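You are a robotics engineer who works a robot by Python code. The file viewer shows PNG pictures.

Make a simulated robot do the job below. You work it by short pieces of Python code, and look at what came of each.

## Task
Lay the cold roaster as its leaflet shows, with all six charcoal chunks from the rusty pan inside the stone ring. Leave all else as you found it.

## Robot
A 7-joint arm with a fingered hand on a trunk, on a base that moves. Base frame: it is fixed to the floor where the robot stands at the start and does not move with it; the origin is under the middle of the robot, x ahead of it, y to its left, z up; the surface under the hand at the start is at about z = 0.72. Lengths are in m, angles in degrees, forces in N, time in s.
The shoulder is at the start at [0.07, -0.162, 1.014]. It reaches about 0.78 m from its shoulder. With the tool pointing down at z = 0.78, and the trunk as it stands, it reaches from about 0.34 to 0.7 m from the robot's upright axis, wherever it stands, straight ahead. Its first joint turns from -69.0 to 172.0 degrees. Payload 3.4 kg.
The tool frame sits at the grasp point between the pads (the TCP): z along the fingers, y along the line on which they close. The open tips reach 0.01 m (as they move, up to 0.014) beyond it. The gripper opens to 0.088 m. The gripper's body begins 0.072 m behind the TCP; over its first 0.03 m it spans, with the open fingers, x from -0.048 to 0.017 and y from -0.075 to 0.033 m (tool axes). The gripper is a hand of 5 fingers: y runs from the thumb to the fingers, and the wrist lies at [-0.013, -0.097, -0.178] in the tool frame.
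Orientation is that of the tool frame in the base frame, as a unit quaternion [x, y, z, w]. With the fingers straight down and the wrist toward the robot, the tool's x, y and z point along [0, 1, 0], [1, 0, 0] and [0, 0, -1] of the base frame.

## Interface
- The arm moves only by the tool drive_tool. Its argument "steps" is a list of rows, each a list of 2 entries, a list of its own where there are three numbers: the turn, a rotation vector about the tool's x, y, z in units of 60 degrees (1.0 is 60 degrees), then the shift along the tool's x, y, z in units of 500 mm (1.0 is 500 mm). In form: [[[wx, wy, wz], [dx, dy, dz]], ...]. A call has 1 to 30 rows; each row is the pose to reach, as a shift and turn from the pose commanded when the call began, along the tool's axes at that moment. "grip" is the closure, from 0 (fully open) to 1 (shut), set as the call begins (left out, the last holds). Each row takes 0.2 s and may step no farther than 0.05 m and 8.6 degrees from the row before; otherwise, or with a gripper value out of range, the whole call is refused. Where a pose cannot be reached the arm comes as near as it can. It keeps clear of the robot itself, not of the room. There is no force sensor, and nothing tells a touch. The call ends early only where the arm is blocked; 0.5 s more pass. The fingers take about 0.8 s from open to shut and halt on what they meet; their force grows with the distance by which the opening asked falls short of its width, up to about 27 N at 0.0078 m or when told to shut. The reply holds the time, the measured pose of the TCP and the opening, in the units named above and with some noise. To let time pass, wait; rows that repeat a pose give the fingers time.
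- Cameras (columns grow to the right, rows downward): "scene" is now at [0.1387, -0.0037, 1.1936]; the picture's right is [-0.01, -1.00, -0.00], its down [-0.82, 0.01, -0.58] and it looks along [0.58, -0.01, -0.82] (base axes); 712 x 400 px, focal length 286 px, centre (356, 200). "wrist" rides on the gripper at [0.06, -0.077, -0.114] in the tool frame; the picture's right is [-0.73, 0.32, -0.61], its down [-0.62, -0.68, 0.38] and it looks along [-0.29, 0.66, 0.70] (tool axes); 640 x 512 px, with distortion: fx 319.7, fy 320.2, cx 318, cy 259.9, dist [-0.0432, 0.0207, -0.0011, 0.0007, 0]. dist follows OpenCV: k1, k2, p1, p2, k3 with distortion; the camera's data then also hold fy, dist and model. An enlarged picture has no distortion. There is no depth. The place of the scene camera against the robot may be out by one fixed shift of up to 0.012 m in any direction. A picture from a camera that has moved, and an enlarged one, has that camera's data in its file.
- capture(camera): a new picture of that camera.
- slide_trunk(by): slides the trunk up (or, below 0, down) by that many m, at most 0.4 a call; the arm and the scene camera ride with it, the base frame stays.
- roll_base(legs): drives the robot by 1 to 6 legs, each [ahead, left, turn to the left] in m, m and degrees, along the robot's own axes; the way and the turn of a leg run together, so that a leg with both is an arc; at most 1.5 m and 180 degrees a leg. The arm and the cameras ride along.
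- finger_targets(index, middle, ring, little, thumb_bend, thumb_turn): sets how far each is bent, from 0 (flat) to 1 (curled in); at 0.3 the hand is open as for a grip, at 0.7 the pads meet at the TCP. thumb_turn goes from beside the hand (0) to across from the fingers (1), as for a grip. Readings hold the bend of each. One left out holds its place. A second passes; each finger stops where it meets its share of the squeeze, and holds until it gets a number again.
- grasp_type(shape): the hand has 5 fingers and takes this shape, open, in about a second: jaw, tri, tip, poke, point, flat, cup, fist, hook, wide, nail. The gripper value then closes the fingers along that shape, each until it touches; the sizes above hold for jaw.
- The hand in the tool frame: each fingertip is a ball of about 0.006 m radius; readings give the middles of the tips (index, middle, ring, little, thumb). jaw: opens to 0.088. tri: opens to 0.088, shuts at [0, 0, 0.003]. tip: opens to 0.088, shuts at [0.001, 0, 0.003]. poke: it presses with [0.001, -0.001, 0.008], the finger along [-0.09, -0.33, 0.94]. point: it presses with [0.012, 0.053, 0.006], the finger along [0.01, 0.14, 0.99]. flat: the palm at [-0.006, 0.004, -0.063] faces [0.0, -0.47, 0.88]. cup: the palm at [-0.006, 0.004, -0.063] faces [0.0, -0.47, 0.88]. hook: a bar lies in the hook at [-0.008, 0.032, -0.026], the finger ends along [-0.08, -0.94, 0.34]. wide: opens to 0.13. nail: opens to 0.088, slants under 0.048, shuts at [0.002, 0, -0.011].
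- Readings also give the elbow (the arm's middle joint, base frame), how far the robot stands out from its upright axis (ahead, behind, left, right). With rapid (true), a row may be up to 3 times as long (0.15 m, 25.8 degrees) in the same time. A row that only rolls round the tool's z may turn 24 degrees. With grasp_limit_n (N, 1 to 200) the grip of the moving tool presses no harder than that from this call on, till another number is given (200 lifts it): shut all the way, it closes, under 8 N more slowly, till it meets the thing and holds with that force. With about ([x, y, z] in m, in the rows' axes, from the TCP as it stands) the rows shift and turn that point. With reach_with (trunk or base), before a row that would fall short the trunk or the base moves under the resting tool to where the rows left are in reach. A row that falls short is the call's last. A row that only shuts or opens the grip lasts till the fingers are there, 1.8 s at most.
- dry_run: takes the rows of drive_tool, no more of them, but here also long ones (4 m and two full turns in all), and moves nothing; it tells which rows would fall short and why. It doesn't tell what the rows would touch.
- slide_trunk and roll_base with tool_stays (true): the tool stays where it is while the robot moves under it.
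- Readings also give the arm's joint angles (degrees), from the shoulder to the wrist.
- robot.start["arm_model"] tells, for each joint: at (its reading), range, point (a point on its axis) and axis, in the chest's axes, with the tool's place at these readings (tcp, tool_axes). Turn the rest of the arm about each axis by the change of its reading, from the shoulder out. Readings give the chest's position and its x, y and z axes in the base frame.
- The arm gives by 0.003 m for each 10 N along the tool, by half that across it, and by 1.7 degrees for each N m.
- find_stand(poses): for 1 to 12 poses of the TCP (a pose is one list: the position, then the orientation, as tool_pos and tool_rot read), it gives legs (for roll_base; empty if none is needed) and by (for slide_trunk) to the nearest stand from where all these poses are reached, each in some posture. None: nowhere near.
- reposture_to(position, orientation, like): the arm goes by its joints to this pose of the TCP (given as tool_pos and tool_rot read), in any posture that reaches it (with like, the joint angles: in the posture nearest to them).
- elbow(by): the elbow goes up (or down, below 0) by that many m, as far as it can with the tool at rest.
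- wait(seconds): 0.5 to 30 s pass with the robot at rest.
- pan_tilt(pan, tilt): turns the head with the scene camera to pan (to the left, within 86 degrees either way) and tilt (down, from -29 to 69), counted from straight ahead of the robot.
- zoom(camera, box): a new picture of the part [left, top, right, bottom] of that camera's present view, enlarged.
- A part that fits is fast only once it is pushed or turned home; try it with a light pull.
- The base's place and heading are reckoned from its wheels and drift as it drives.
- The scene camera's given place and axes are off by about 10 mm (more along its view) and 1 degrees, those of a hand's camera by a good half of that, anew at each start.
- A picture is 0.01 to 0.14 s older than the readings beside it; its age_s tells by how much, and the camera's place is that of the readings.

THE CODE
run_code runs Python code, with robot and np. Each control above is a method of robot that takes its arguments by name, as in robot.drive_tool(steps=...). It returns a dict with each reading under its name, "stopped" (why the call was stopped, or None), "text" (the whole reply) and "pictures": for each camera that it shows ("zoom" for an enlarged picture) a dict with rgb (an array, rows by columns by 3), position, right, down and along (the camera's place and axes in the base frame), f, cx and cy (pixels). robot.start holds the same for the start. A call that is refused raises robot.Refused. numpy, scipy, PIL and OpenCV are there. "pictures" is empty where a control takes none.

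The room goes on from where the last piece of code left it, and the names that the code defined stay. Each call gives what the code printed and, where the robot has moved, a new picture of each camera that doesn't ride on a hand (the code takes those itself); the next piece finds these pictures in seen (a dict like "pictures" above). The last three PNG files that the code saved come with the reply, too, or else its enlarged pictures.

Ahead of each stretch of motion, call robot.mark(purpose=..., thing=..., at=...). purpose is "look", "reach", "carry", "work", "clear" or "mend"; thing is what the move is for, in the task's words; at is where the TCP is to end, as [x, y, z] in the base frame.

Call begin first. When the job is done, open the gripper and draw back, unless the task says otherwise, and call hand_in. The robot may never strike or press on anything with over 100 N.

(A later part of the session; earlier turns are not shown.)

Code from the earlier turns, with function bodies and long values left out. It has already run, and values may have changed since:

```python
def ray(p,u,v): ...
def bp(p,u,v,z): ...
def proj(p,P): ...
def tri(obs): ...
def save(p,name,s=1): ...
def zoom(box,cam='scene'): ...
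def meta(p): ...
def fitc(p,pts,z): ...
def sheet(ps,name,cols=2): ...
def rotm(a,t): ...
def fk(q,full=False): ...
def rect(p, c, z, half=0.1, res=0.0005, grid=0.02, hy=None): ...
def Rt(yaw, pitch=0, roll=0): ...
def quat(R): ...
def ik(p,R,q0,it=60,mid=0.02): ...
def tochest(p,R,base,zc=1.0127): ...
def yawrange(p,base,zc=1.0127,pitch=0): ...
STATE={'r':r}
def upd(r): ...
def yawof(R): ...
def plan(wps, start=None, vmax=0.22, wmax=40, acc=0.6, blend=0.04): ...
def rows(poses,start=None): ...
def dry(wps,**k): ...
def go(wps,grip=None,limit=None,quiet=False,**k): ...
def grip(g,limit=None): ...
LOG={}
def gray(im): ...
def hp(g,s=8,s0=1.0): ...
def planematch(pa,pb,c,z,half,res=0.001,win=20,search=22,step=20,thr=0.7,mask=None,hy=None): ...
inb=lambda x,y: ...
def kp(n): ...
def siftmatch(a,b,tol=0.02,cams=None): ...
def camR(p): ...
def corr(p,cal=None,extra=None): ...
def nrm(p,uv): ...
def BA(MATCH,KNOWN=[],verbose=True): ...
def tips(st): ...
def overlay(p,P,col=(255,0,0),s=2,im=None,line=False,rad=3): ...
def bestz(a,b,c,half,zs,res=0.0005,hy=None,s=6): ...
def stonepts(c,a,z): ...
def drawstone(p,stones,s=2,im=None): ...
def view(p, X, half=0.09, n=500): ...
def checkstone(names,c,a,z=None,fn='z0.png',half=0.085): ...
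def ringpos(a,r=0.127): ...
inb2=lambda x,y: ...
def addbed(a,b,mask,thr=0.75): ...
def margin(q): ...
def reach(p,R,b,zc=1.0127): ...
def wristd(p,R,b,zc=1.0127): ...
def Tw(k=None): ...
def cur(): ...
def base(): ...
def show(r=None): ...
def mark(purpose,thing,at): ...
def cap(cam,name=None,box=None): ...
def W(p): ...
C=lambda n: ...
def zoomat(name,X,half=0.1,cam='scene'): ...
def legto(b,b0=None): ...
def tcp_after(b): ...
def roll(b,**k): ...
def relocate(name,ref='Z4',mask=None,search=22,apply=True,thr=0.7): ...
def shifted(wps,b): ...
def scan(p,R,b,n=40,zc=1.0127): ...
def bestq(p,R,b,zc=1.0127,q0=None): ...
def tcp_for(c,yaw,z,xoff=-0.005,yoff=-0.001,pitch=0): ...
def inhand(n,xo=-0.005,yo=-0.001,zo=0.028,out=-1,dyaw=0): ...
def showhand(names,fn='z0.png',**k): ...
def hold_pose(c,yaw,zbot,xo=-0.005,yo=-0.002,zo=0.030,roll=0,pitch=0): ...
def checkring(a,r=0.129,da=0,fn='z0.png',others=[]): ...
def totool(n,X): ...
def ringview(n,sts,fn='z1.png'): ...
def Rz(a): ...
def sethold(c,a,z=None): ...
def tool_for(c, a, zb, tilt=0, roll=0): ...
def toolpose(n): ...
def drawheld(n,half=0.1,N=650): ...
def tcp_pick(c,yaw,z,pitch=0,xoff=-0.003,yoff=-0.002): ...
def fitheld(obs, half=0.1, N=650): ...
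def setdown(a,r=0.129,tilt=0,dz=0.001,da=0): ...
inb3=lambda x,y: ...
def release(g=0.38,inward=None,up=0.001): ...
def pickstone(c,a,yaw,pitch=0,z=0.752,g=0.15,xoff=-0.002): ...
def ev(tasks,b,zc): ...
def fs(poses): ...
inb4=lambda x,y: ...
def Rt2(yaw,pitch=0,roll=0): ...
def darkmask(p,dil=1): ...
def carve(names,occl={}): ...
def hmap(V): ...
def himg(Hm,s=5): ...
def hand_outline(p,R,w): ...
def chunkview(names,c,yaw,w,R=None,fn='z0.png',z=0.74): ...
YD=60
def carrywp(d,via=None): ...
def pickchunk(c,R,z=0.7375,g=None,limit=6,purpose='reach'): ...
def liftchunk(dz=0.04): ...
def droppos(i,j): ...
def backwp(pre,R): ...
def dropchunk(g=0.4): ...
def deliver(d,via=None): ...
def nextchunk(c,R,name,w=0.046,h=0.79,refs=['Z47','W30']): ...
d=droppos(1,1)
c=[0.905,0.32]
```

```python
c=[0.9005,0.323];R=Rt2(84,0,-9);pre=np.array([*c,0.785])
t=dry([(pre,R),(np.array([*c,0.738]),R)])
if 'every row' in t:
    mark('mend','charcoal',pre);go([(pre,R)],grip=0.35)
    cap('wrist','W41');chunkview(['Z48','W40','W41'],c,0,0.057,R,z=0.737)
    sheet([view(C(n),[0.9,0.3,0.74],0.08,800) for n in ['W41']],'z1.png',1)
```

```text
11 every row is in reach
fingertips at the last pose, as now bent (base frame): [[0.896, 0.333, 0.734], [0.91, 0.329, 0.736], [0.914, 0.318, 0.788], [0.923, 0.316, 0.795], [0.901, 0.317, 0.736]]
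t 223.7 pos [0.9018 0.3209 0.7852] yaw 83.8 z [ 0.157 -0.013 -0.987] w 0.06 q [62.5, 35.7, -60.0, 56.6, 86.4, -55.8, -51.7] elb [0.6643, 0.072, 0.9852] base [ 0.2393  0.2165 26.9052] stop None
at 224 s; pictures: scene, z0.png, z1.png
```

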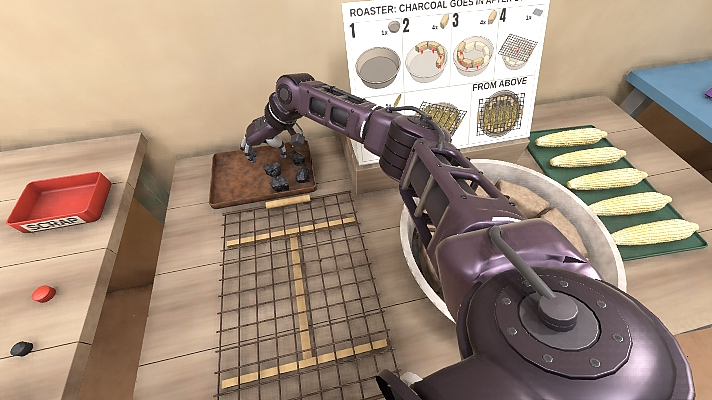

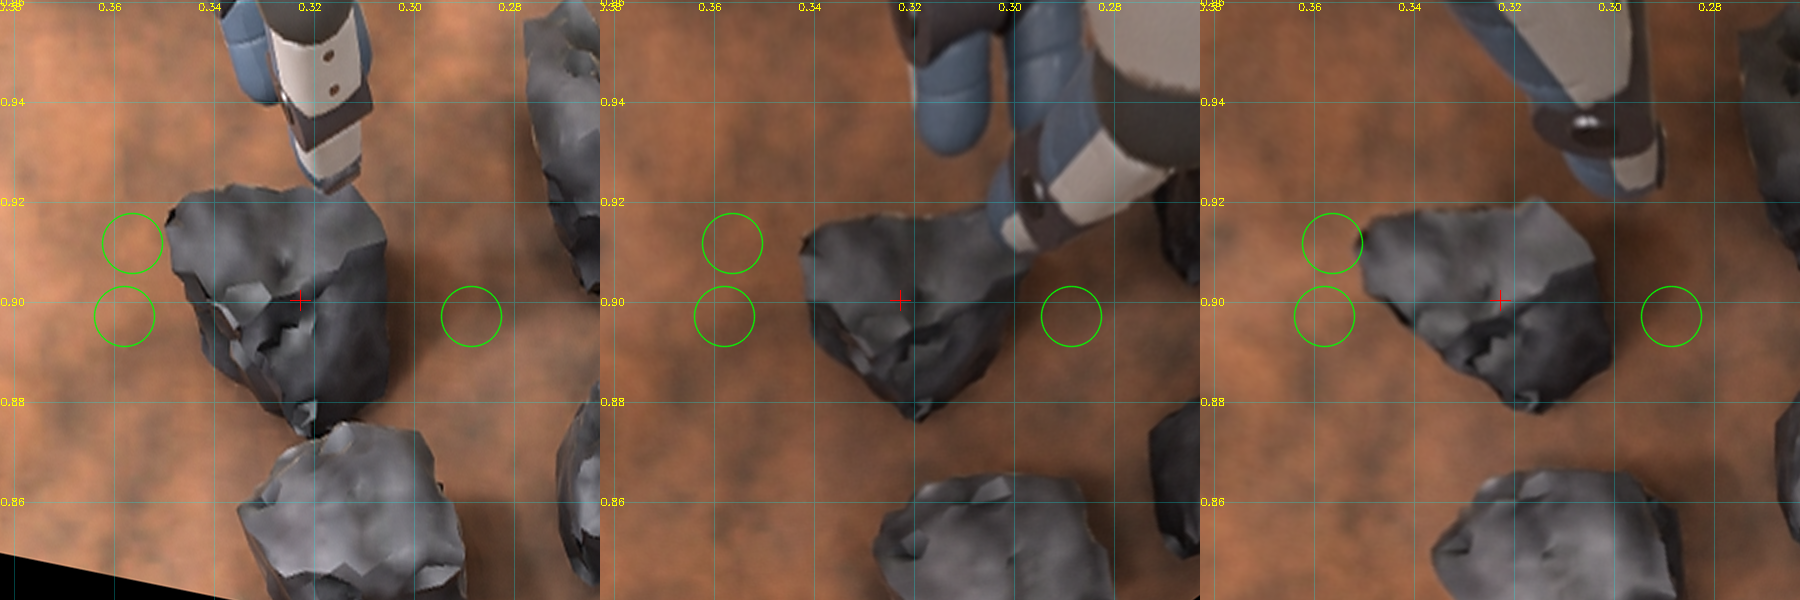

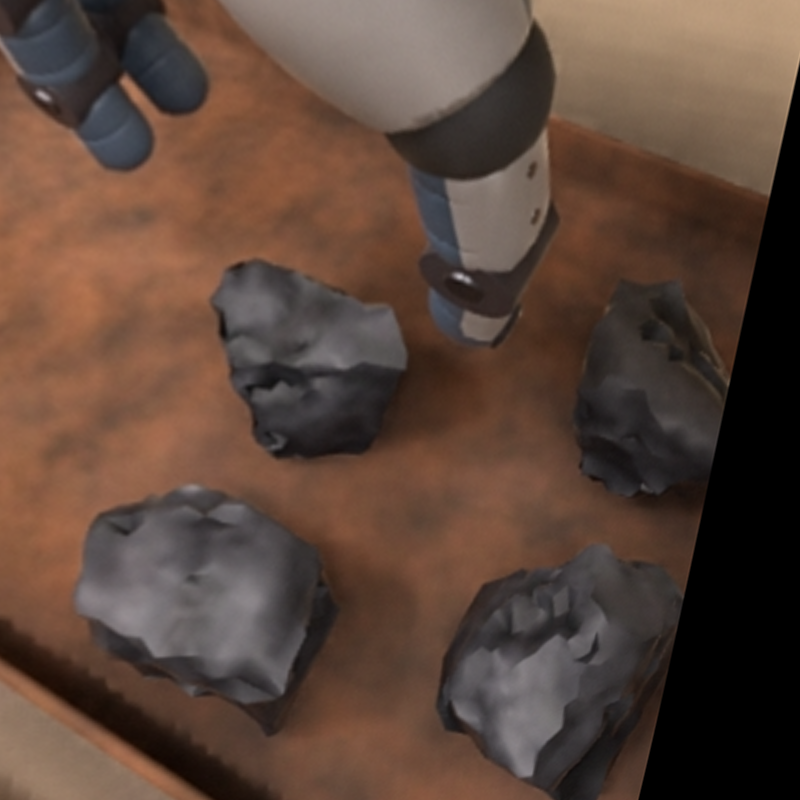

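```python
def liftchunk(dz=0.04):
    p0,R0=cur();ps=[(p0+[0,0,h],R0) for h in (0,0.001,0.004,0.01,0.019,0.03,dz)]
    upd(robot.drive_tool(steps=rows(ps)));show();print(STATE['r']['fingertips'])
pickchunk([0.9005,0.3215],R,z=0.7385,limit=7,purpose='mend')
cap('wrist','W42')
mark('carry','charcoal',d)
liftchunk(0.04)
cap('wrist','W43');sheet([LOG['W42'],LOG['W43']],'z0.png')
```

```text
t 225.1 pos [0.899  0.3208 0.7379] yaw 83.8 z [ 0.152 -0.022 -0.988] w 0.06 q [58.8, 32.0, -59.0, 49.1, 87.1, -52.4, -58.3] elb [0.6562, 0.0912, 0.9639] base [ 0.2393  0.2165 26.9052] stop None
t 226.4 pos [0.8991 0.3208 0.7381] yaw 83.8 z [ 0.155 -0.022 -0.988] w 0.033 q [58.8, 32.0, -59.0, 49.2, 87.0, -52.3, -58.2] elb [0.6596, 0.0888, 0.9669] base [ 0.2393  0.2165 26.9052] stop None
[[0.0081, 0.0177, 0.004], [-0.0062, 0.0214, 0.0028], [-0.0209, -0.0065, -0.0468], [-0.0314, -0.0072, -0.0523], [-0.0003, -0.0295, 0.0036]] [0.59, 0.56, 0.95, 0.96, 0.51, 1.0]
t 228.6 pos [0.8971 0.322  0.7792] yaw 83.8 z [ 0.155 -0.022 -0.988] w 0.0274 q [61.4, 35.2, -59.0, 56.4, 85.1, -56.0, -51.7] elb [0.6635, 0.0767, 0.9795] base [ 0.2393  0.2165 26.9052] stop None
[[0.0081, 0.0177, 0.004], [-0.0068, 0.0161, 0.0028], [-0.0207, -0.0034, -0.0543], [-0.0305, -0.0054, -0.0571], [-0.0008, -0.0232, 0.0016]]
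at 229 s; pictures: scene, z0.png
```

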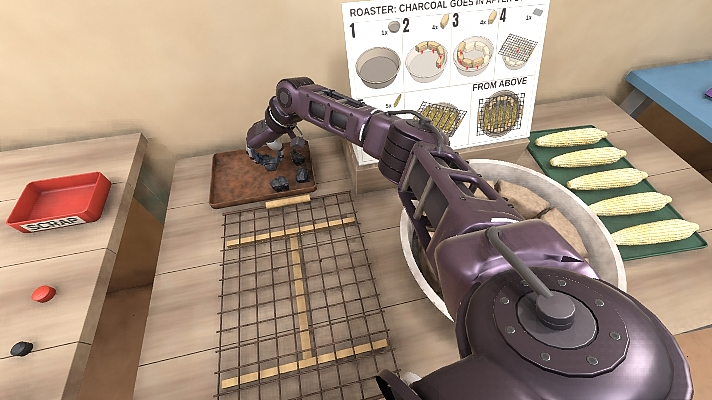

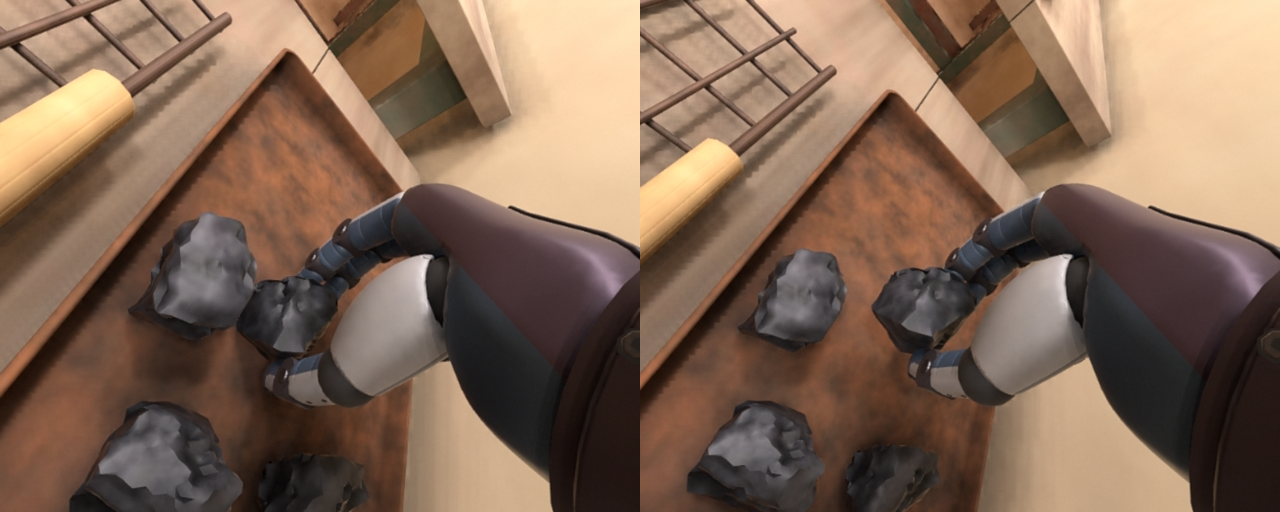

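```python
d=droppos(1,1)+[0,0,0.002]
ok=deliver(d)
cap('wrist','W44')
zoomat('Z49',[0.895,0.27,0.74],0.06)
save(LOG['W44'],'z0.png',1.2)
sheet([view(C(n),[0.928,0.257,0.74],0.04,500) for n in ['Z49','ZL','W28','W30','W39','W41']],'z1.png',3)
sheet([rect(C(n),[0.9,0.26],0.737,0.07,0.00025,0.02,0.05) for n in ['Z49','W30','W39','W41']],'z2.png',4)
```

```text
19 every row is in reach
fingertips at the last pose, as now bent (base frame): [[0.549, -0.023, 0.774], [0.561, -0.032, 0.775], [0.564, -0.056, 0.832], [0.571, -0.063, 0.836], [0.536, -0.062, 0.776]]
t 233.5 pos [ 0.5463 -0.0435  0.7789] yaw 60.1 z [-0.001  0.004 -1.   ] w 0.0266 q [74.5, 131.1, -121.0, 127.5, 117.8, -25.8, -71.9] elb [0.3251, -0.1953, 1.1309] base [ 0.2393  0.2165 26.9052] stop None
[[0.0075, 0.0175, 0.0033], [-0.0065, 0.0151, 0.0024], [-0.0207, -0.0034, -0.0543], [-0.0312, -0.0055, -0.0594], [0.0012, -0.0232, 0.0016]]
at 234 s; pictures: scene, z0.png, z1.png, z2.png
```

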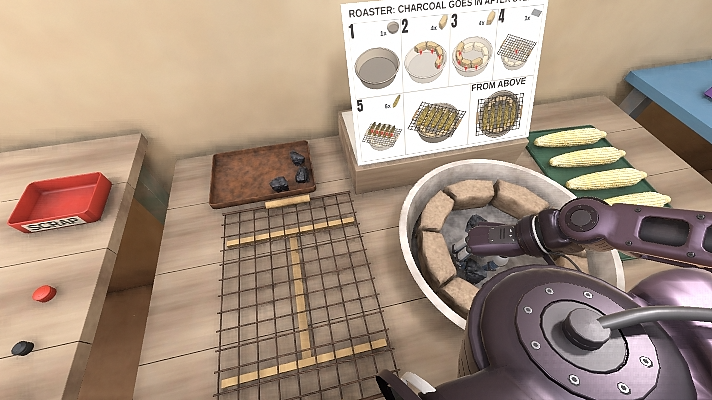

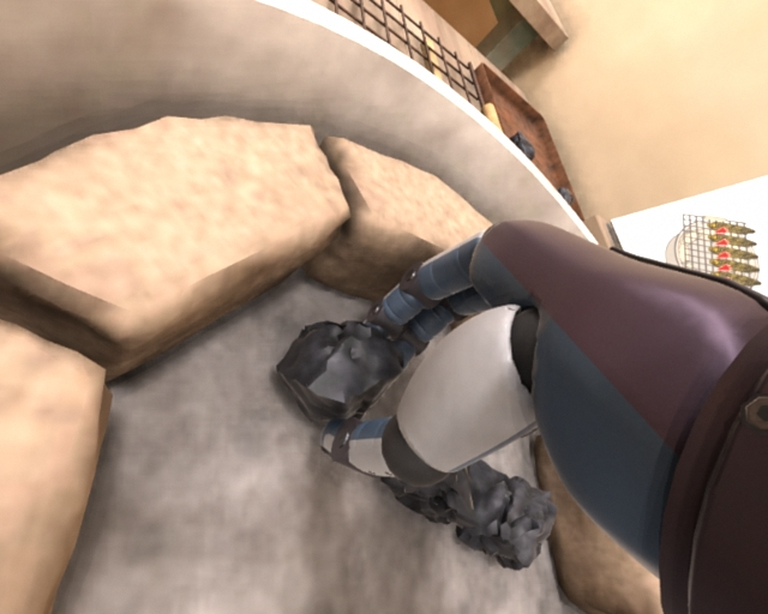

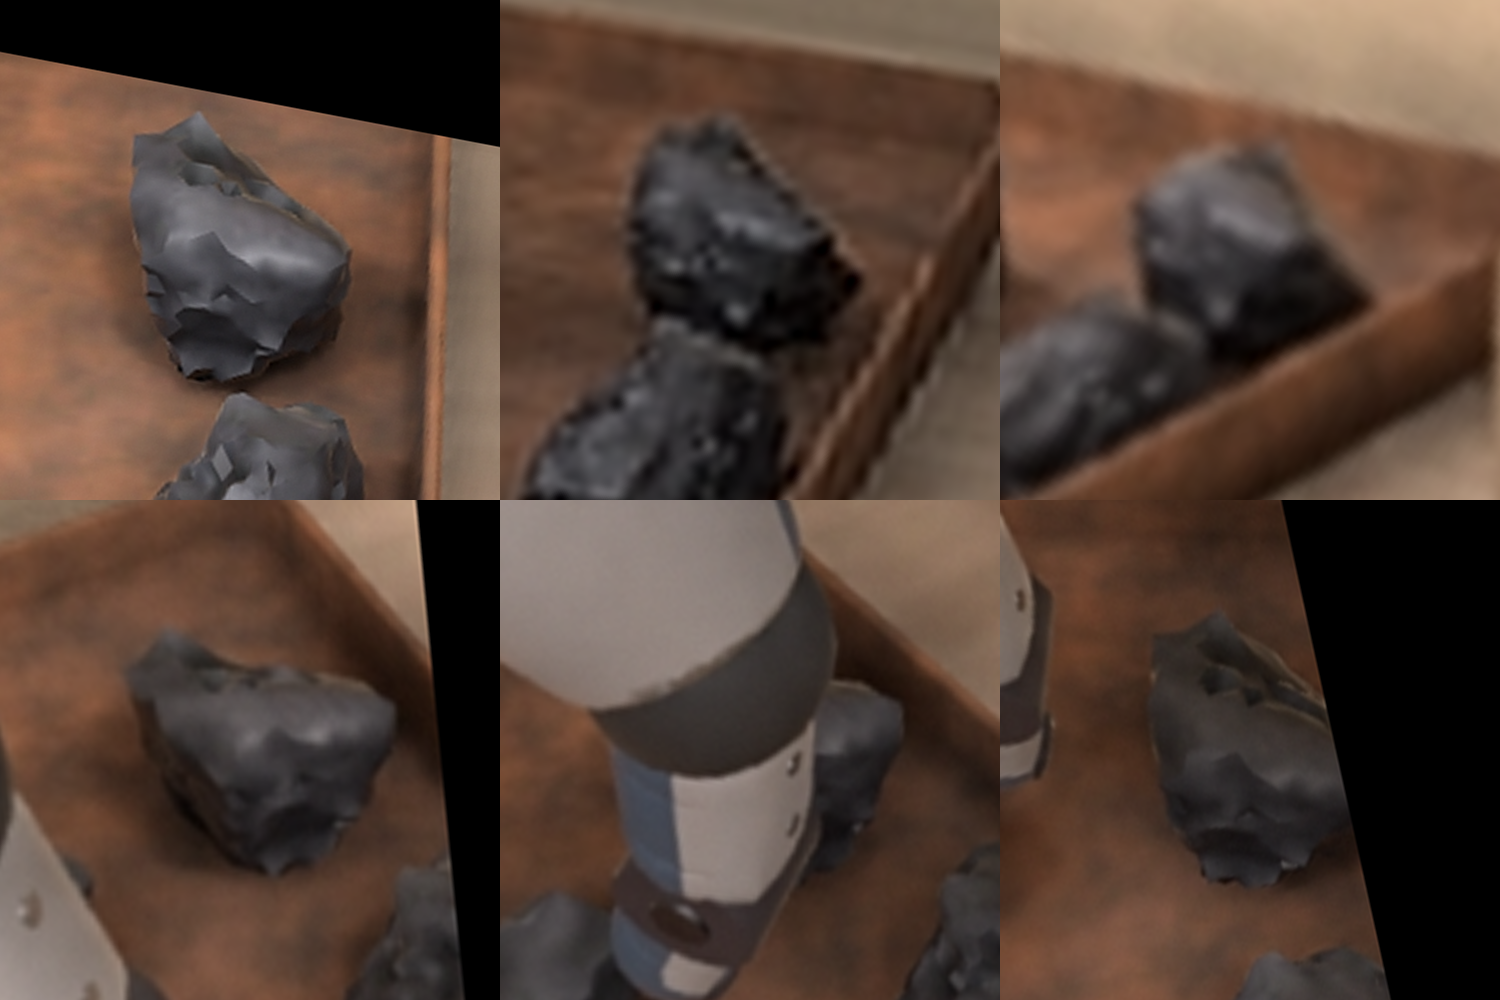

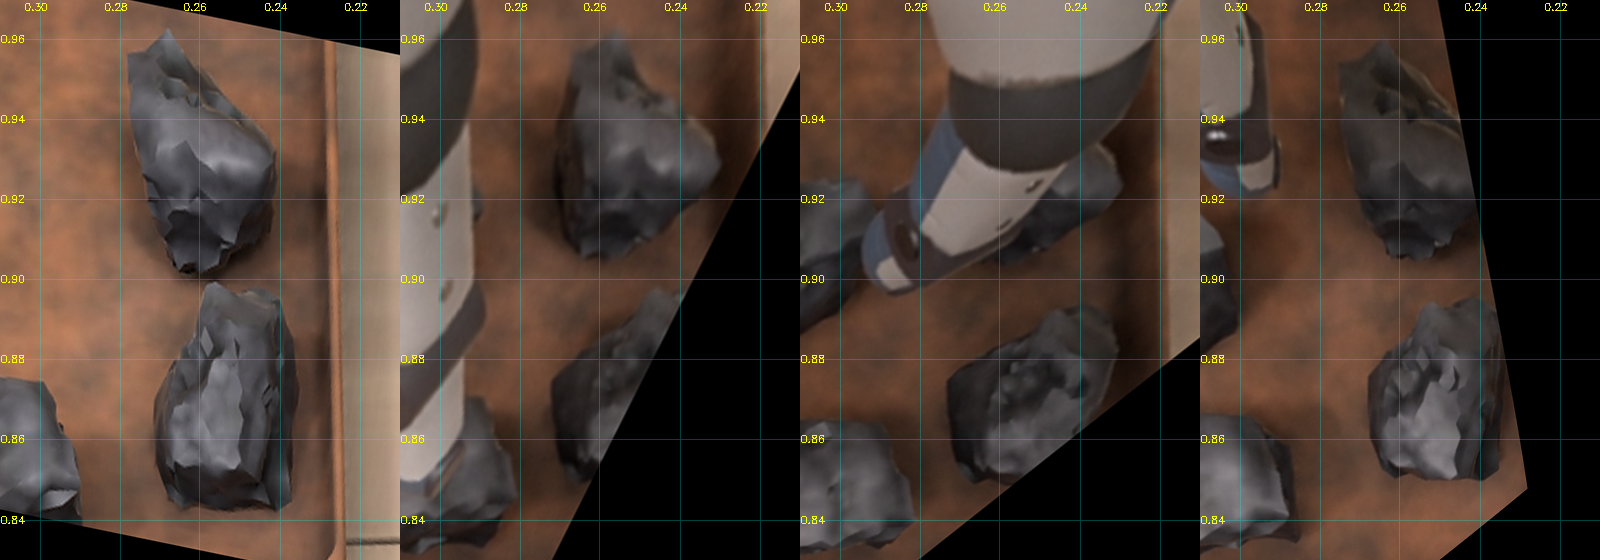

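```python
BOARD=np.array([[0.805+0.15*s,y,0.816+0.26*s] for s in np.linspace(0,1,27) for y in np.linspace(-0.295,0.124,22)]+[[x,y,0.814] for x in np.linspace(0.793,1.0,11) for y in np.linspace(-0.297,0.132,22)])
def segd(P,a,b):
    t=np.clip((P-a)@(b-a)/((b-a)@(b-a)),0,1);return np.linalg.norm(P-a-t[:,None]*(b-a),axis=1).min()
def armclear(p,R,q0,b=None,zc=None):
    b=base() if b is None else b;zc=zc or STATE['r']['chest position'][2]
    q,e=ik(*tochest(p,R,b,zc),q0,80);pts=fk(q,True)[2]@Rz(b[2]).T+[b[0],b[1],zc]
    return round(e,4),pts[3].round(3),pts[5].round(3),round(segd(BOARD,pts[3],pts[5]),3),round(segd(BOARD,pts[5],p),3)
qA=[54.3,34,-60.8,68.6,35,-57.4,45.4];qB=[58.8,32,-59,49,87,-52,-58]
print('c2 ref',armclear(np.array([0.899,0.321,0.738]),Rt2(84,0,-9),qB))
for yw,ro in [(42,0),(42,-14),(30,-12),(20,0),(20,-8)]:
    print('c4',yw,ro,[armclear(np.array([0.927,0.258,z]),Rt2(yw,0,ro),qA) for z in (0.738,0.8)])
print('c5',[armclear(np.array([0.868,0.25,z]),Rt2(-8,0,0),qA) for z in (0.738,0.8)])
print('c3',[armclear(np.array([0.848,0.307,z]),Rt2(95,0,-8),qB) for z in (0.738,0.8)])
```

```text
c2 ref (np.float64(0.0002), array([0.655, 0.09 , 0.966]), array([0.873, 0.226, 0.916]), np.float64(0.081), np.float64(0.103))
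c4 42 0 [(np.float64(0.0), array([0.649, 0.041, 0.969]), array([0.863, 0.184, 0.916]), np.float64(0.049), np.float64(0.06)), (np.float64(0.0001), array([0.655, 0.025, 0.993]), array([0.863, 0.184, 0.978]), np.float64(0.065), np.float64(0.067))]
c4 42 -14 [(np.float64(0.0002), array([0.648, 0.039, 0.968]), array([0.834, 0.216, 0.914]), np.float64(0.083), np.float64(0.095)), (np.float64(0.0001), array([0.655, 0.025, 0.993]), array([0.834, 0.216, 0.976]), np.float64(0.101), np.float64(0.103))]
c4 30 -12 [(np.float64(0.0001), array([0.648, 0.048, 0.963]), array([0.831, 0.231, 0.915]), np.float64(0.095), np.float64(0.11)), (np.float64(0.0003), array([0.656, 0.035, 0.988]), array([0.831, 0.231, 0.977]), np.float64(0.112), np.float64(0.115))]
c4 20 0 [(np.float64(0.0002), array([0.645, 0.043, 0.959]), array([0.84 , 0.213, 0.916]), np.float64(0.079), np.float64(0.091)), (np.float64(0.0), array([0.652, 0.03 , 0.983]), array([0.84 , 0.213, 0.978]), np.float64(0.097), np.float64(0.099))]
c4 20 -8 [(np.float64(0.0001), array([0.647, 0.054, 0.96 ]), array([0.832, 0.236, 0.916]), np.float64(0.098), np.float64(0.115)), (np.float64(0.0002), array([0.656, 0.041, 0.984]), array([0.832, 0.236, 0.978]), np.float64(0.115), np.float64(0.119))]
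c5 [(np.float64(0.0001), array([0.629, 0.031, 0.937]), array([0.77 , 0.251, 0.916]), np.float64(0.134), np.float64(0.119)), (np.float64(0.0), array([0.655, 0.016, 1.002]), array([0.77 , 0.251, 0.978]), np.float64(0.155), np.float64(0.118))]
c3 [(np.float64(0.0001), array([0.644, 0.044, 0.958]), array([0.844, 0.209, 0.916]), np.float64(0.075), np.float64(0.087)), (np.float64(0.0001), array([0.653, 0.03 , 0.984]), array([0.844, 0.209, 0.978]), np.float64(0.093), np.float64(0.097))]
at 234 s; pictures: none, as the robot has not moved
```

```python
def backwp(pre,R):
    p0,R0=cur()
    return [(p0+[0,0,0.085],R0,0.14,0.035),([0.66,0.0,0.88],Rt(58),None,0.05),([0.74,0.2,0.865],Rt2(48,0,-5),None,0.06),(pre+[-0.035,0.0,0.035],R,None,0.03),(pre,R,0.12)]
def nextchunk(c,R,name,w=0.05,h=0.785,refs=['Z49','W41']):
    pre=np.array([*c,h]);t=dry(backwp(pre,R)+[(np.array([*c,0.738]),R)])
    if 'every row' not in t: return False
    dropchunk(1-w/0.088)
    mark('reach','charcoal',pre);go(backwp(pre,R))
    cap('wrist',name);chunkview(refs+[name],c,0,w,R,z=0.737)
    save(view(C(name),[*c,0.74],0.06,700),'z1.png')
    return True
c=[0.929,0.259];R=Rt2(38,0,-12);nextchunk(c,R,'W45',w=0.05)
```

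```text
20 every row is in reach
fingertips at the last pose, as now bent (base frame): [[0.939, 0.277, 0.732], [0.945, 0.265, 0.736], [0.932, 0.252, 0.794], [0.936, 0.245, 0.801], [0.911, 0.248, 0.735]]
t 234.9 pos [ 0.5462 -0.0438  0.7789] yaw 60.1 z [-0.001  0.004 -1.   ] w 0.0502 q [74.6, 131.1, -121.0, 127.4, 117.8, -25.8, -72.0] elb [0.326, -0.1961, 1.1301] base [ 0.2393  0.2165 26.9052] stop None
[[0.0071, 0.0314, 0.0044], [-0.0073, 0.0295, 0.0027], [-0.0215, -0.0061, -0.0475], [-0.0313, -0.0072, -0.0517], [-0.0001, -0.0319, 0.0027]] [0.47, 0.48, 0.96, 0.97, 0.47, 1.0]
t 239.6 pos [0.9268 0.2583 0.7824] yaw 38.2 z [ 0.127 -0.17  -0.977] w 0.0508 q [57.7, 42.5, -60.5, 73.1, 44.5, -56.1, 15.9] elb [0.651, 0.036, 0.973] base [ 0.2393  0.2165 26.9052] stop None
at 240 s; pictures: scene, z0.png, z1.png
```

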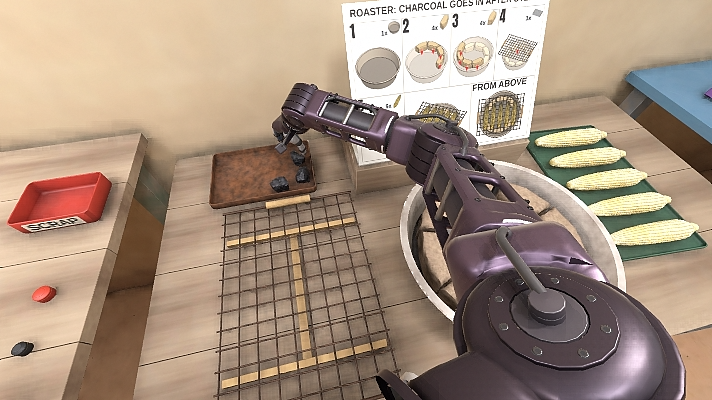

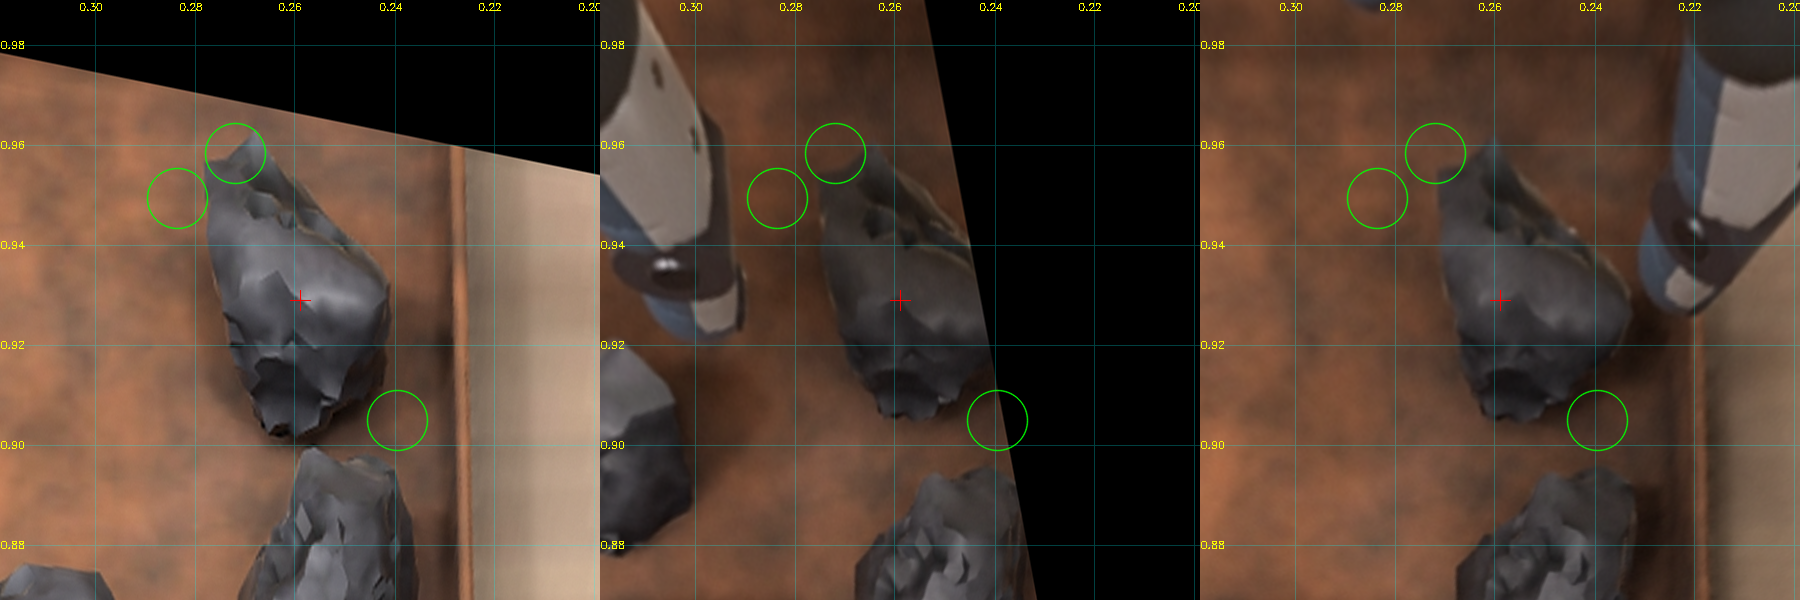

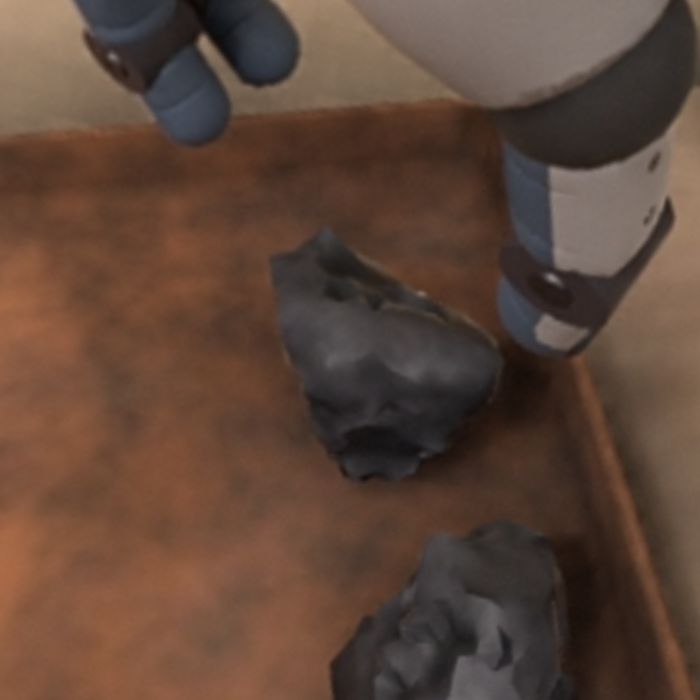

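```python
pickchunk([0.9295,0.2585],R,z=0.739,limit=7)
cap('wrist','W46')
d=droppos(-1,-1);mark('carry','charcoal',d)
liftchunk(0.04)
cap('wrist','W47');sheet([LOG['W46'],LOG['W47']],'z0.png')
```

```text
t 240.8 pos [0.9294 0.2588 0.7395] yaw 38.0 z [ 0.128 -0.16  -0.979] w 0.0508 q [54.3, 39.5, -60.7, 66.6, 43.0, -49.6, 14.8] elb [0.6467, 0.0488, 0.9599] base [ 0.2393  0.2165 26.9052] stop None
t 242.0 pos [0.9297 0.2585 0.7396] yaw 38.0 z [ 0.128 -0.16  -0.979] w 0.035 q [54.3, 39.5, -60.7, 66.5, 43.0, -49.5, 14.7] elb [0.6467, 0.0488, 0.9599] base [ 0.2393  0.2165 26.9052] stop None
[[0.0082, 0.016, 0.0041], [-0.0074, 0.026, 0.0038], [-0.0215, -0.0061, -0.0475], [-0.0301, -0.0071, -0.0523], [-0.0002, -0.0283, 0.0028]] [0.6, 0.52, 0.95, 0.96, 0.51, 1.0]
t 243.9 pos [0.9315 0.2597 0.7803] yaw 38.0 z [ 0.128 -0.16  -0.979] w 0.0253 q [57.4, 41.5, -59.4, 70.8, 44.9, -55.1, 14.3] elb [0.652, 0.0397, 0.9758] base [ 0.2393  0.2165 26.9052] stop None
[[0.008, 0.0096, 0.0042], [-0.0067, 0.0204, 0.003], [-0.0208, -0.0035, -0.0539], [-0.0307, -0.0053, -0.0592], [-0.0003, -0.0263, 0.0024]]
at 244 s; pictures: scene, z0.png
```

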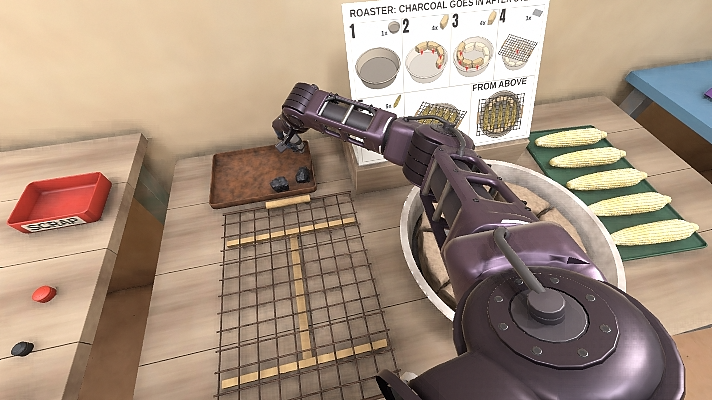

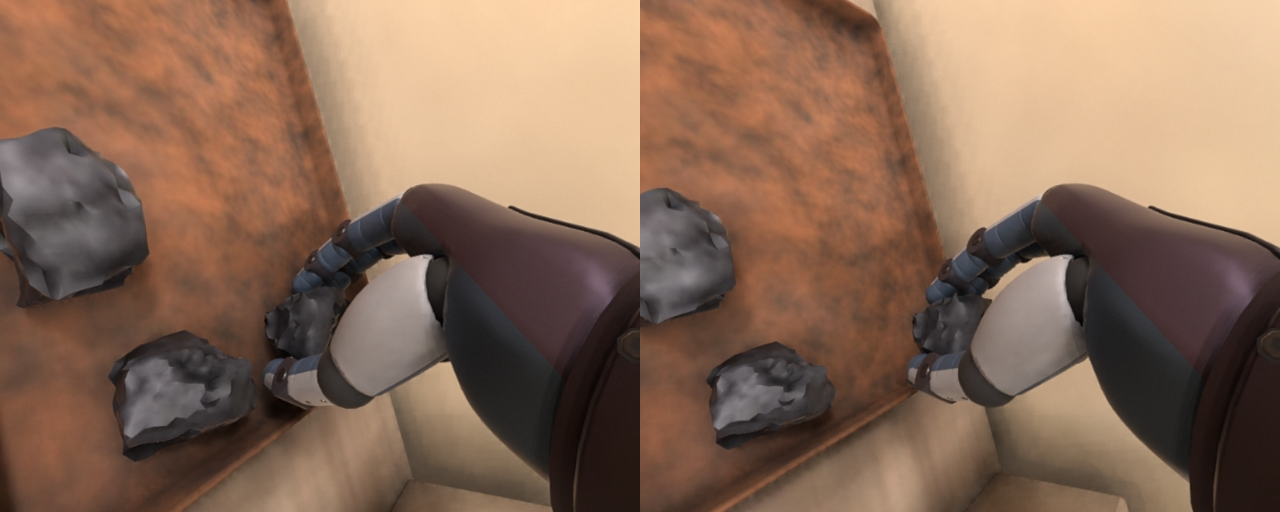

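```python
def carrywp(d,via=None):
    p0,R0=cur();Rd=Rt(YD)
    return [(np.r_[p0[:2]+[-0.03,0.0],0.83],R0,None,0.03),([0.73,0.2,0.875],Rt2(50,0,-5),None,0.06),([0.65,0.0,0.88],Rt(58),None,0.05),(np.r_[d[:2],0.865],Rd,None,0.04),(d,Rd,0.09)]
d=droppos(-1,-1)+[0,0,0.001]
ok=deliver(d)
cap('wrist','W48');zoomat('Z50',[0.86,0.28,0.74],0.06)
save(LOG['W48'],'z0.png',1.2)
sheet([view(C(n),[0.866,0.252,0.738],0.035,500) for n in ['Z50','W28','W39','W42','W45','W46']],'z1.png',3)
sheet([rect(C(n),[0.86,0.28],0.737,0.045,0.0002,0.02,0.065) for n in ['Z50','W42','W45','W46']],'z2.png',2)
```

```text
21 every row is in reach
fingertips at the last pose, as now bent (base frame): [[0.594, -0.136, 0.773], [0.613, -0.134, 0.774], [0.612, -0.162, 0.831], [0.62, -0.168, 0.836], [0.583, -0.171, 0.774]]
t 248.7 pos [ 0.5909 -0.1511  0.7795] yaw 59.8 z [ 0.003 -0.003 -1.   ] w 0.0002 q [83.9, 128.9, -117.6, 100.6, 133.0, -47.6, -90.1] elb [0.3363, -0.1992, 1.0999] base [ 0.2393  0.2165 26.9052] stop None
[[0.0069, 0.0007, 0.0032], [-0.0083, 0.0031, 0.0017], [-0.0209, -0.0045, -0.0552], [-0.0307, -0.0053, -0.0592], [0.0, -0.0035, 0.0023]]
at 249 s; pictures: scene, z0.png, z1.png, z2.png
```

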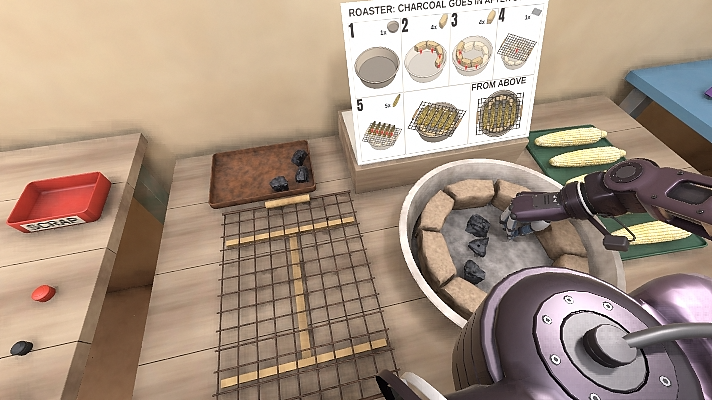

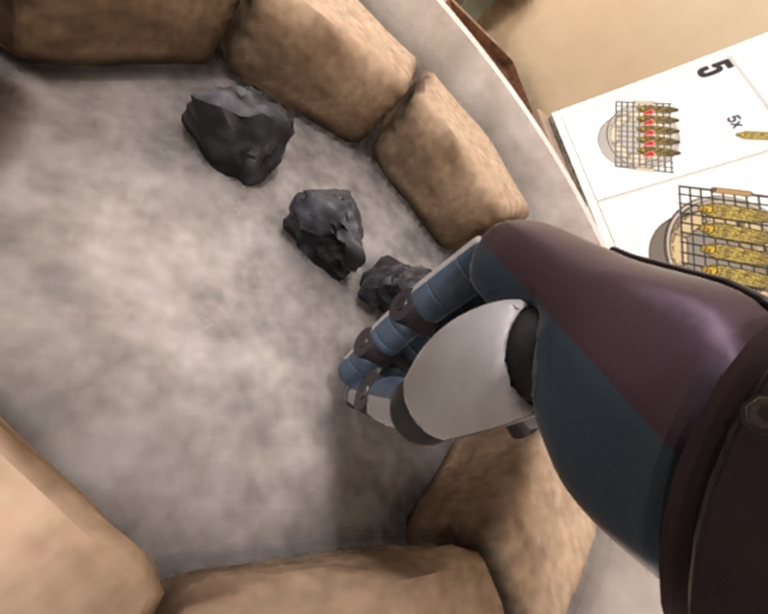

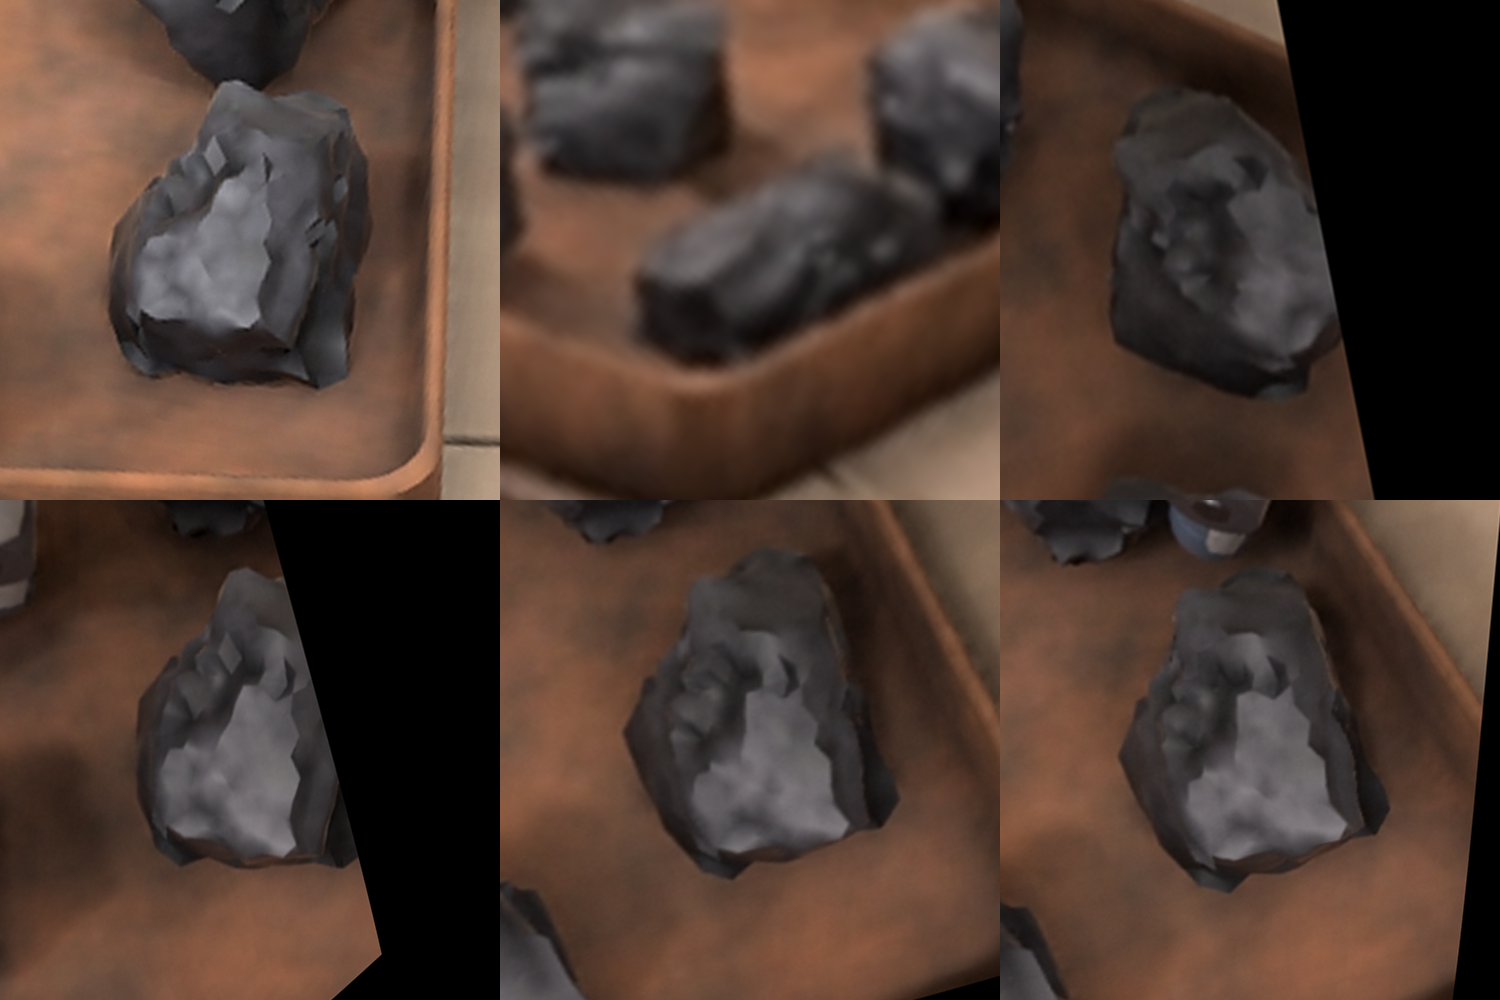

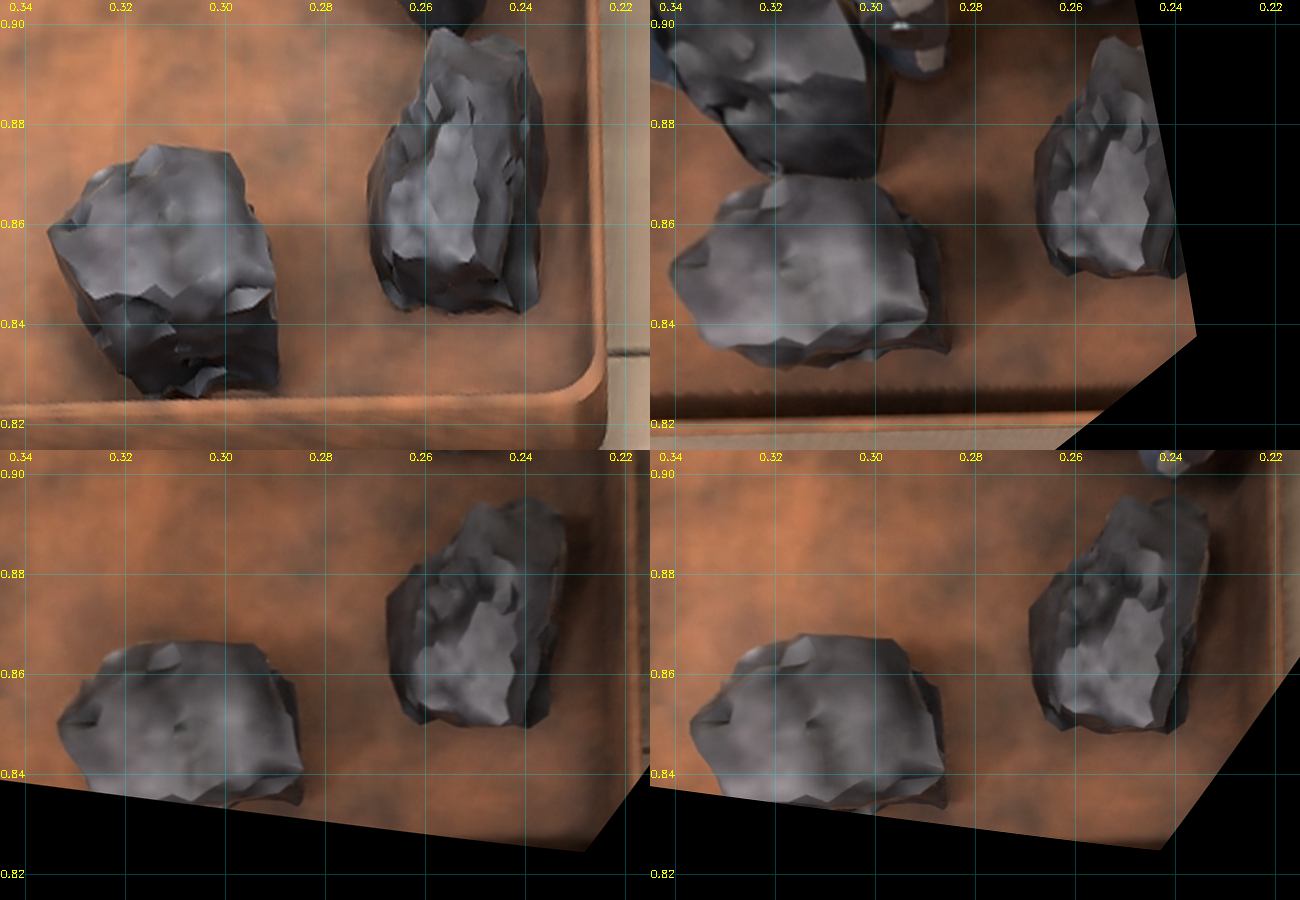

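```python
zoomat('Z51',[0.92,0.255,0.74],0.05)
save(LOG['Z51'],'z0.png',2)
save(rect(C('Z51'),[0.91,0.26],0.737,0.06,0.0002,0.02),'z1.png')
```

```text
at 249 s; pictures: z0.png, z1.png
```

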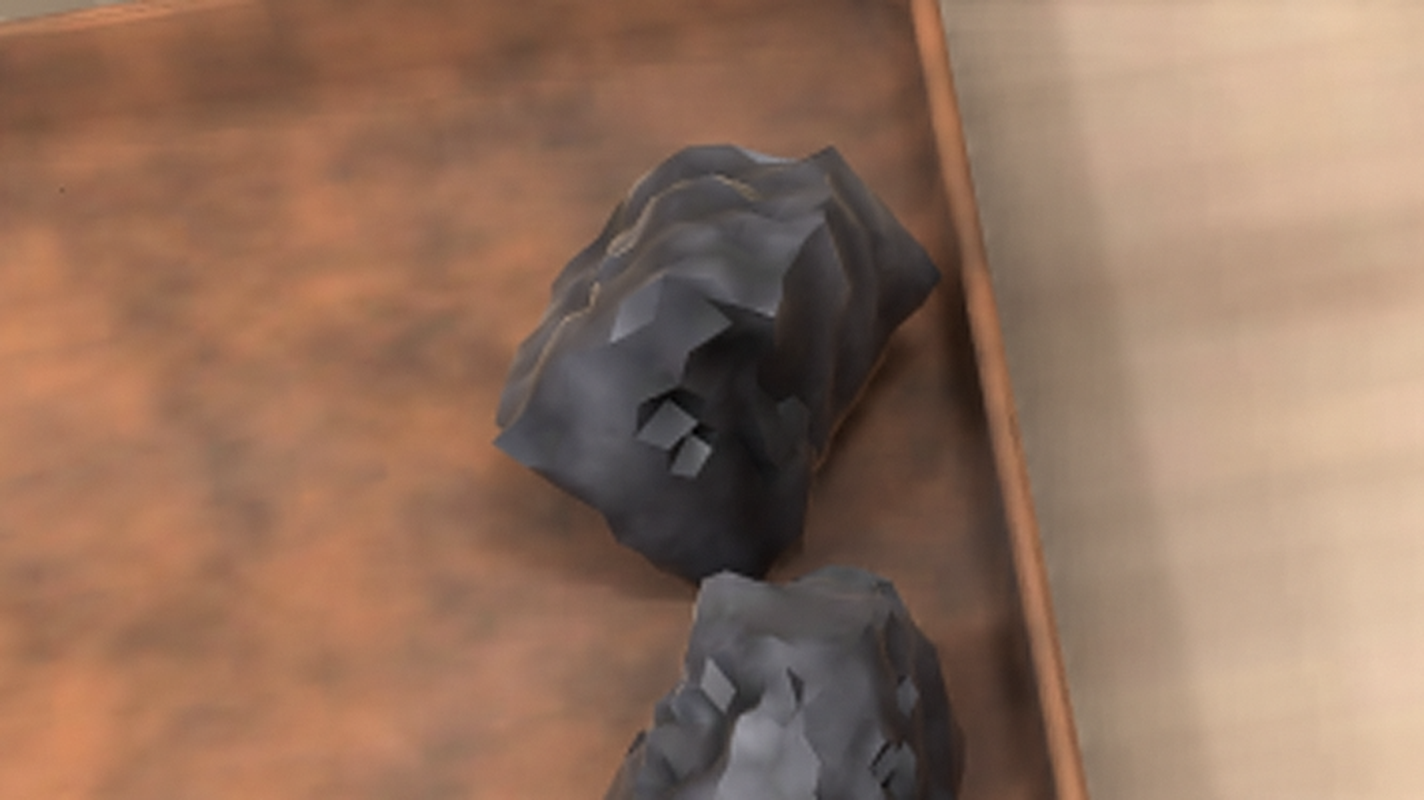

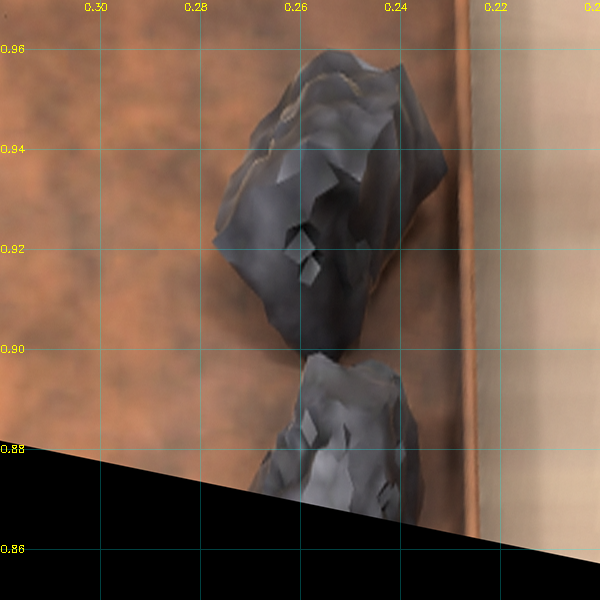

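```python
c=[0.8695,0.2505];R=Rt2(-4,7,0);pre=np.array([*c,0.785])
p0,R0=cur()
wp=[(p0+[0,0,0.085],R0,0.14,0.035),([0.66,0.0,0.88],Rt(58),None,0.05),([0.76,0.19,0.86],Rt2(35,0,0),None,0.06),(pre+[-0.02,0.0,0.03],R,None,0.03),(pre,R,0.12)]
t=dry(wp+[(np.array([*c,0.738]),R)])
if 'every row' in t:
    mark('mend','charcoal',pre);go(wp,grip=0.42,limit=4)
    cap('wrist','W49');chunkview(['Z51','W46','W49'],c,0,0.051,R,z=0.737)
    save(view(C('W49'),[0.895,0.255,0.74],0.07,900),'z1.png')
```

```text
21 every row is in reach
fingertips at the last pose, as now bent (base frame): [[0.875, 0.261, 0.734], [0.875, 0.246, 0.735], [0.861, 0.234, 0.791], [0.859, 0.224, 0.795], [0.869, 0.255, 0.734]]
t 253.2 pos [0.872  0.2481 0.7844] yaw -3.8 z [ 0.121 -0.01  -0.993] w 0.0517 q [61.9, 48.2, -78.2, 94.7, 26.5, -75.0, 85.7] elb [0.6499, 0.0109, 0.9922] base [ 0.2393  0.2165 26.9052] stop None
at 253 s; pictures: scene, z0.png, z1.png
```

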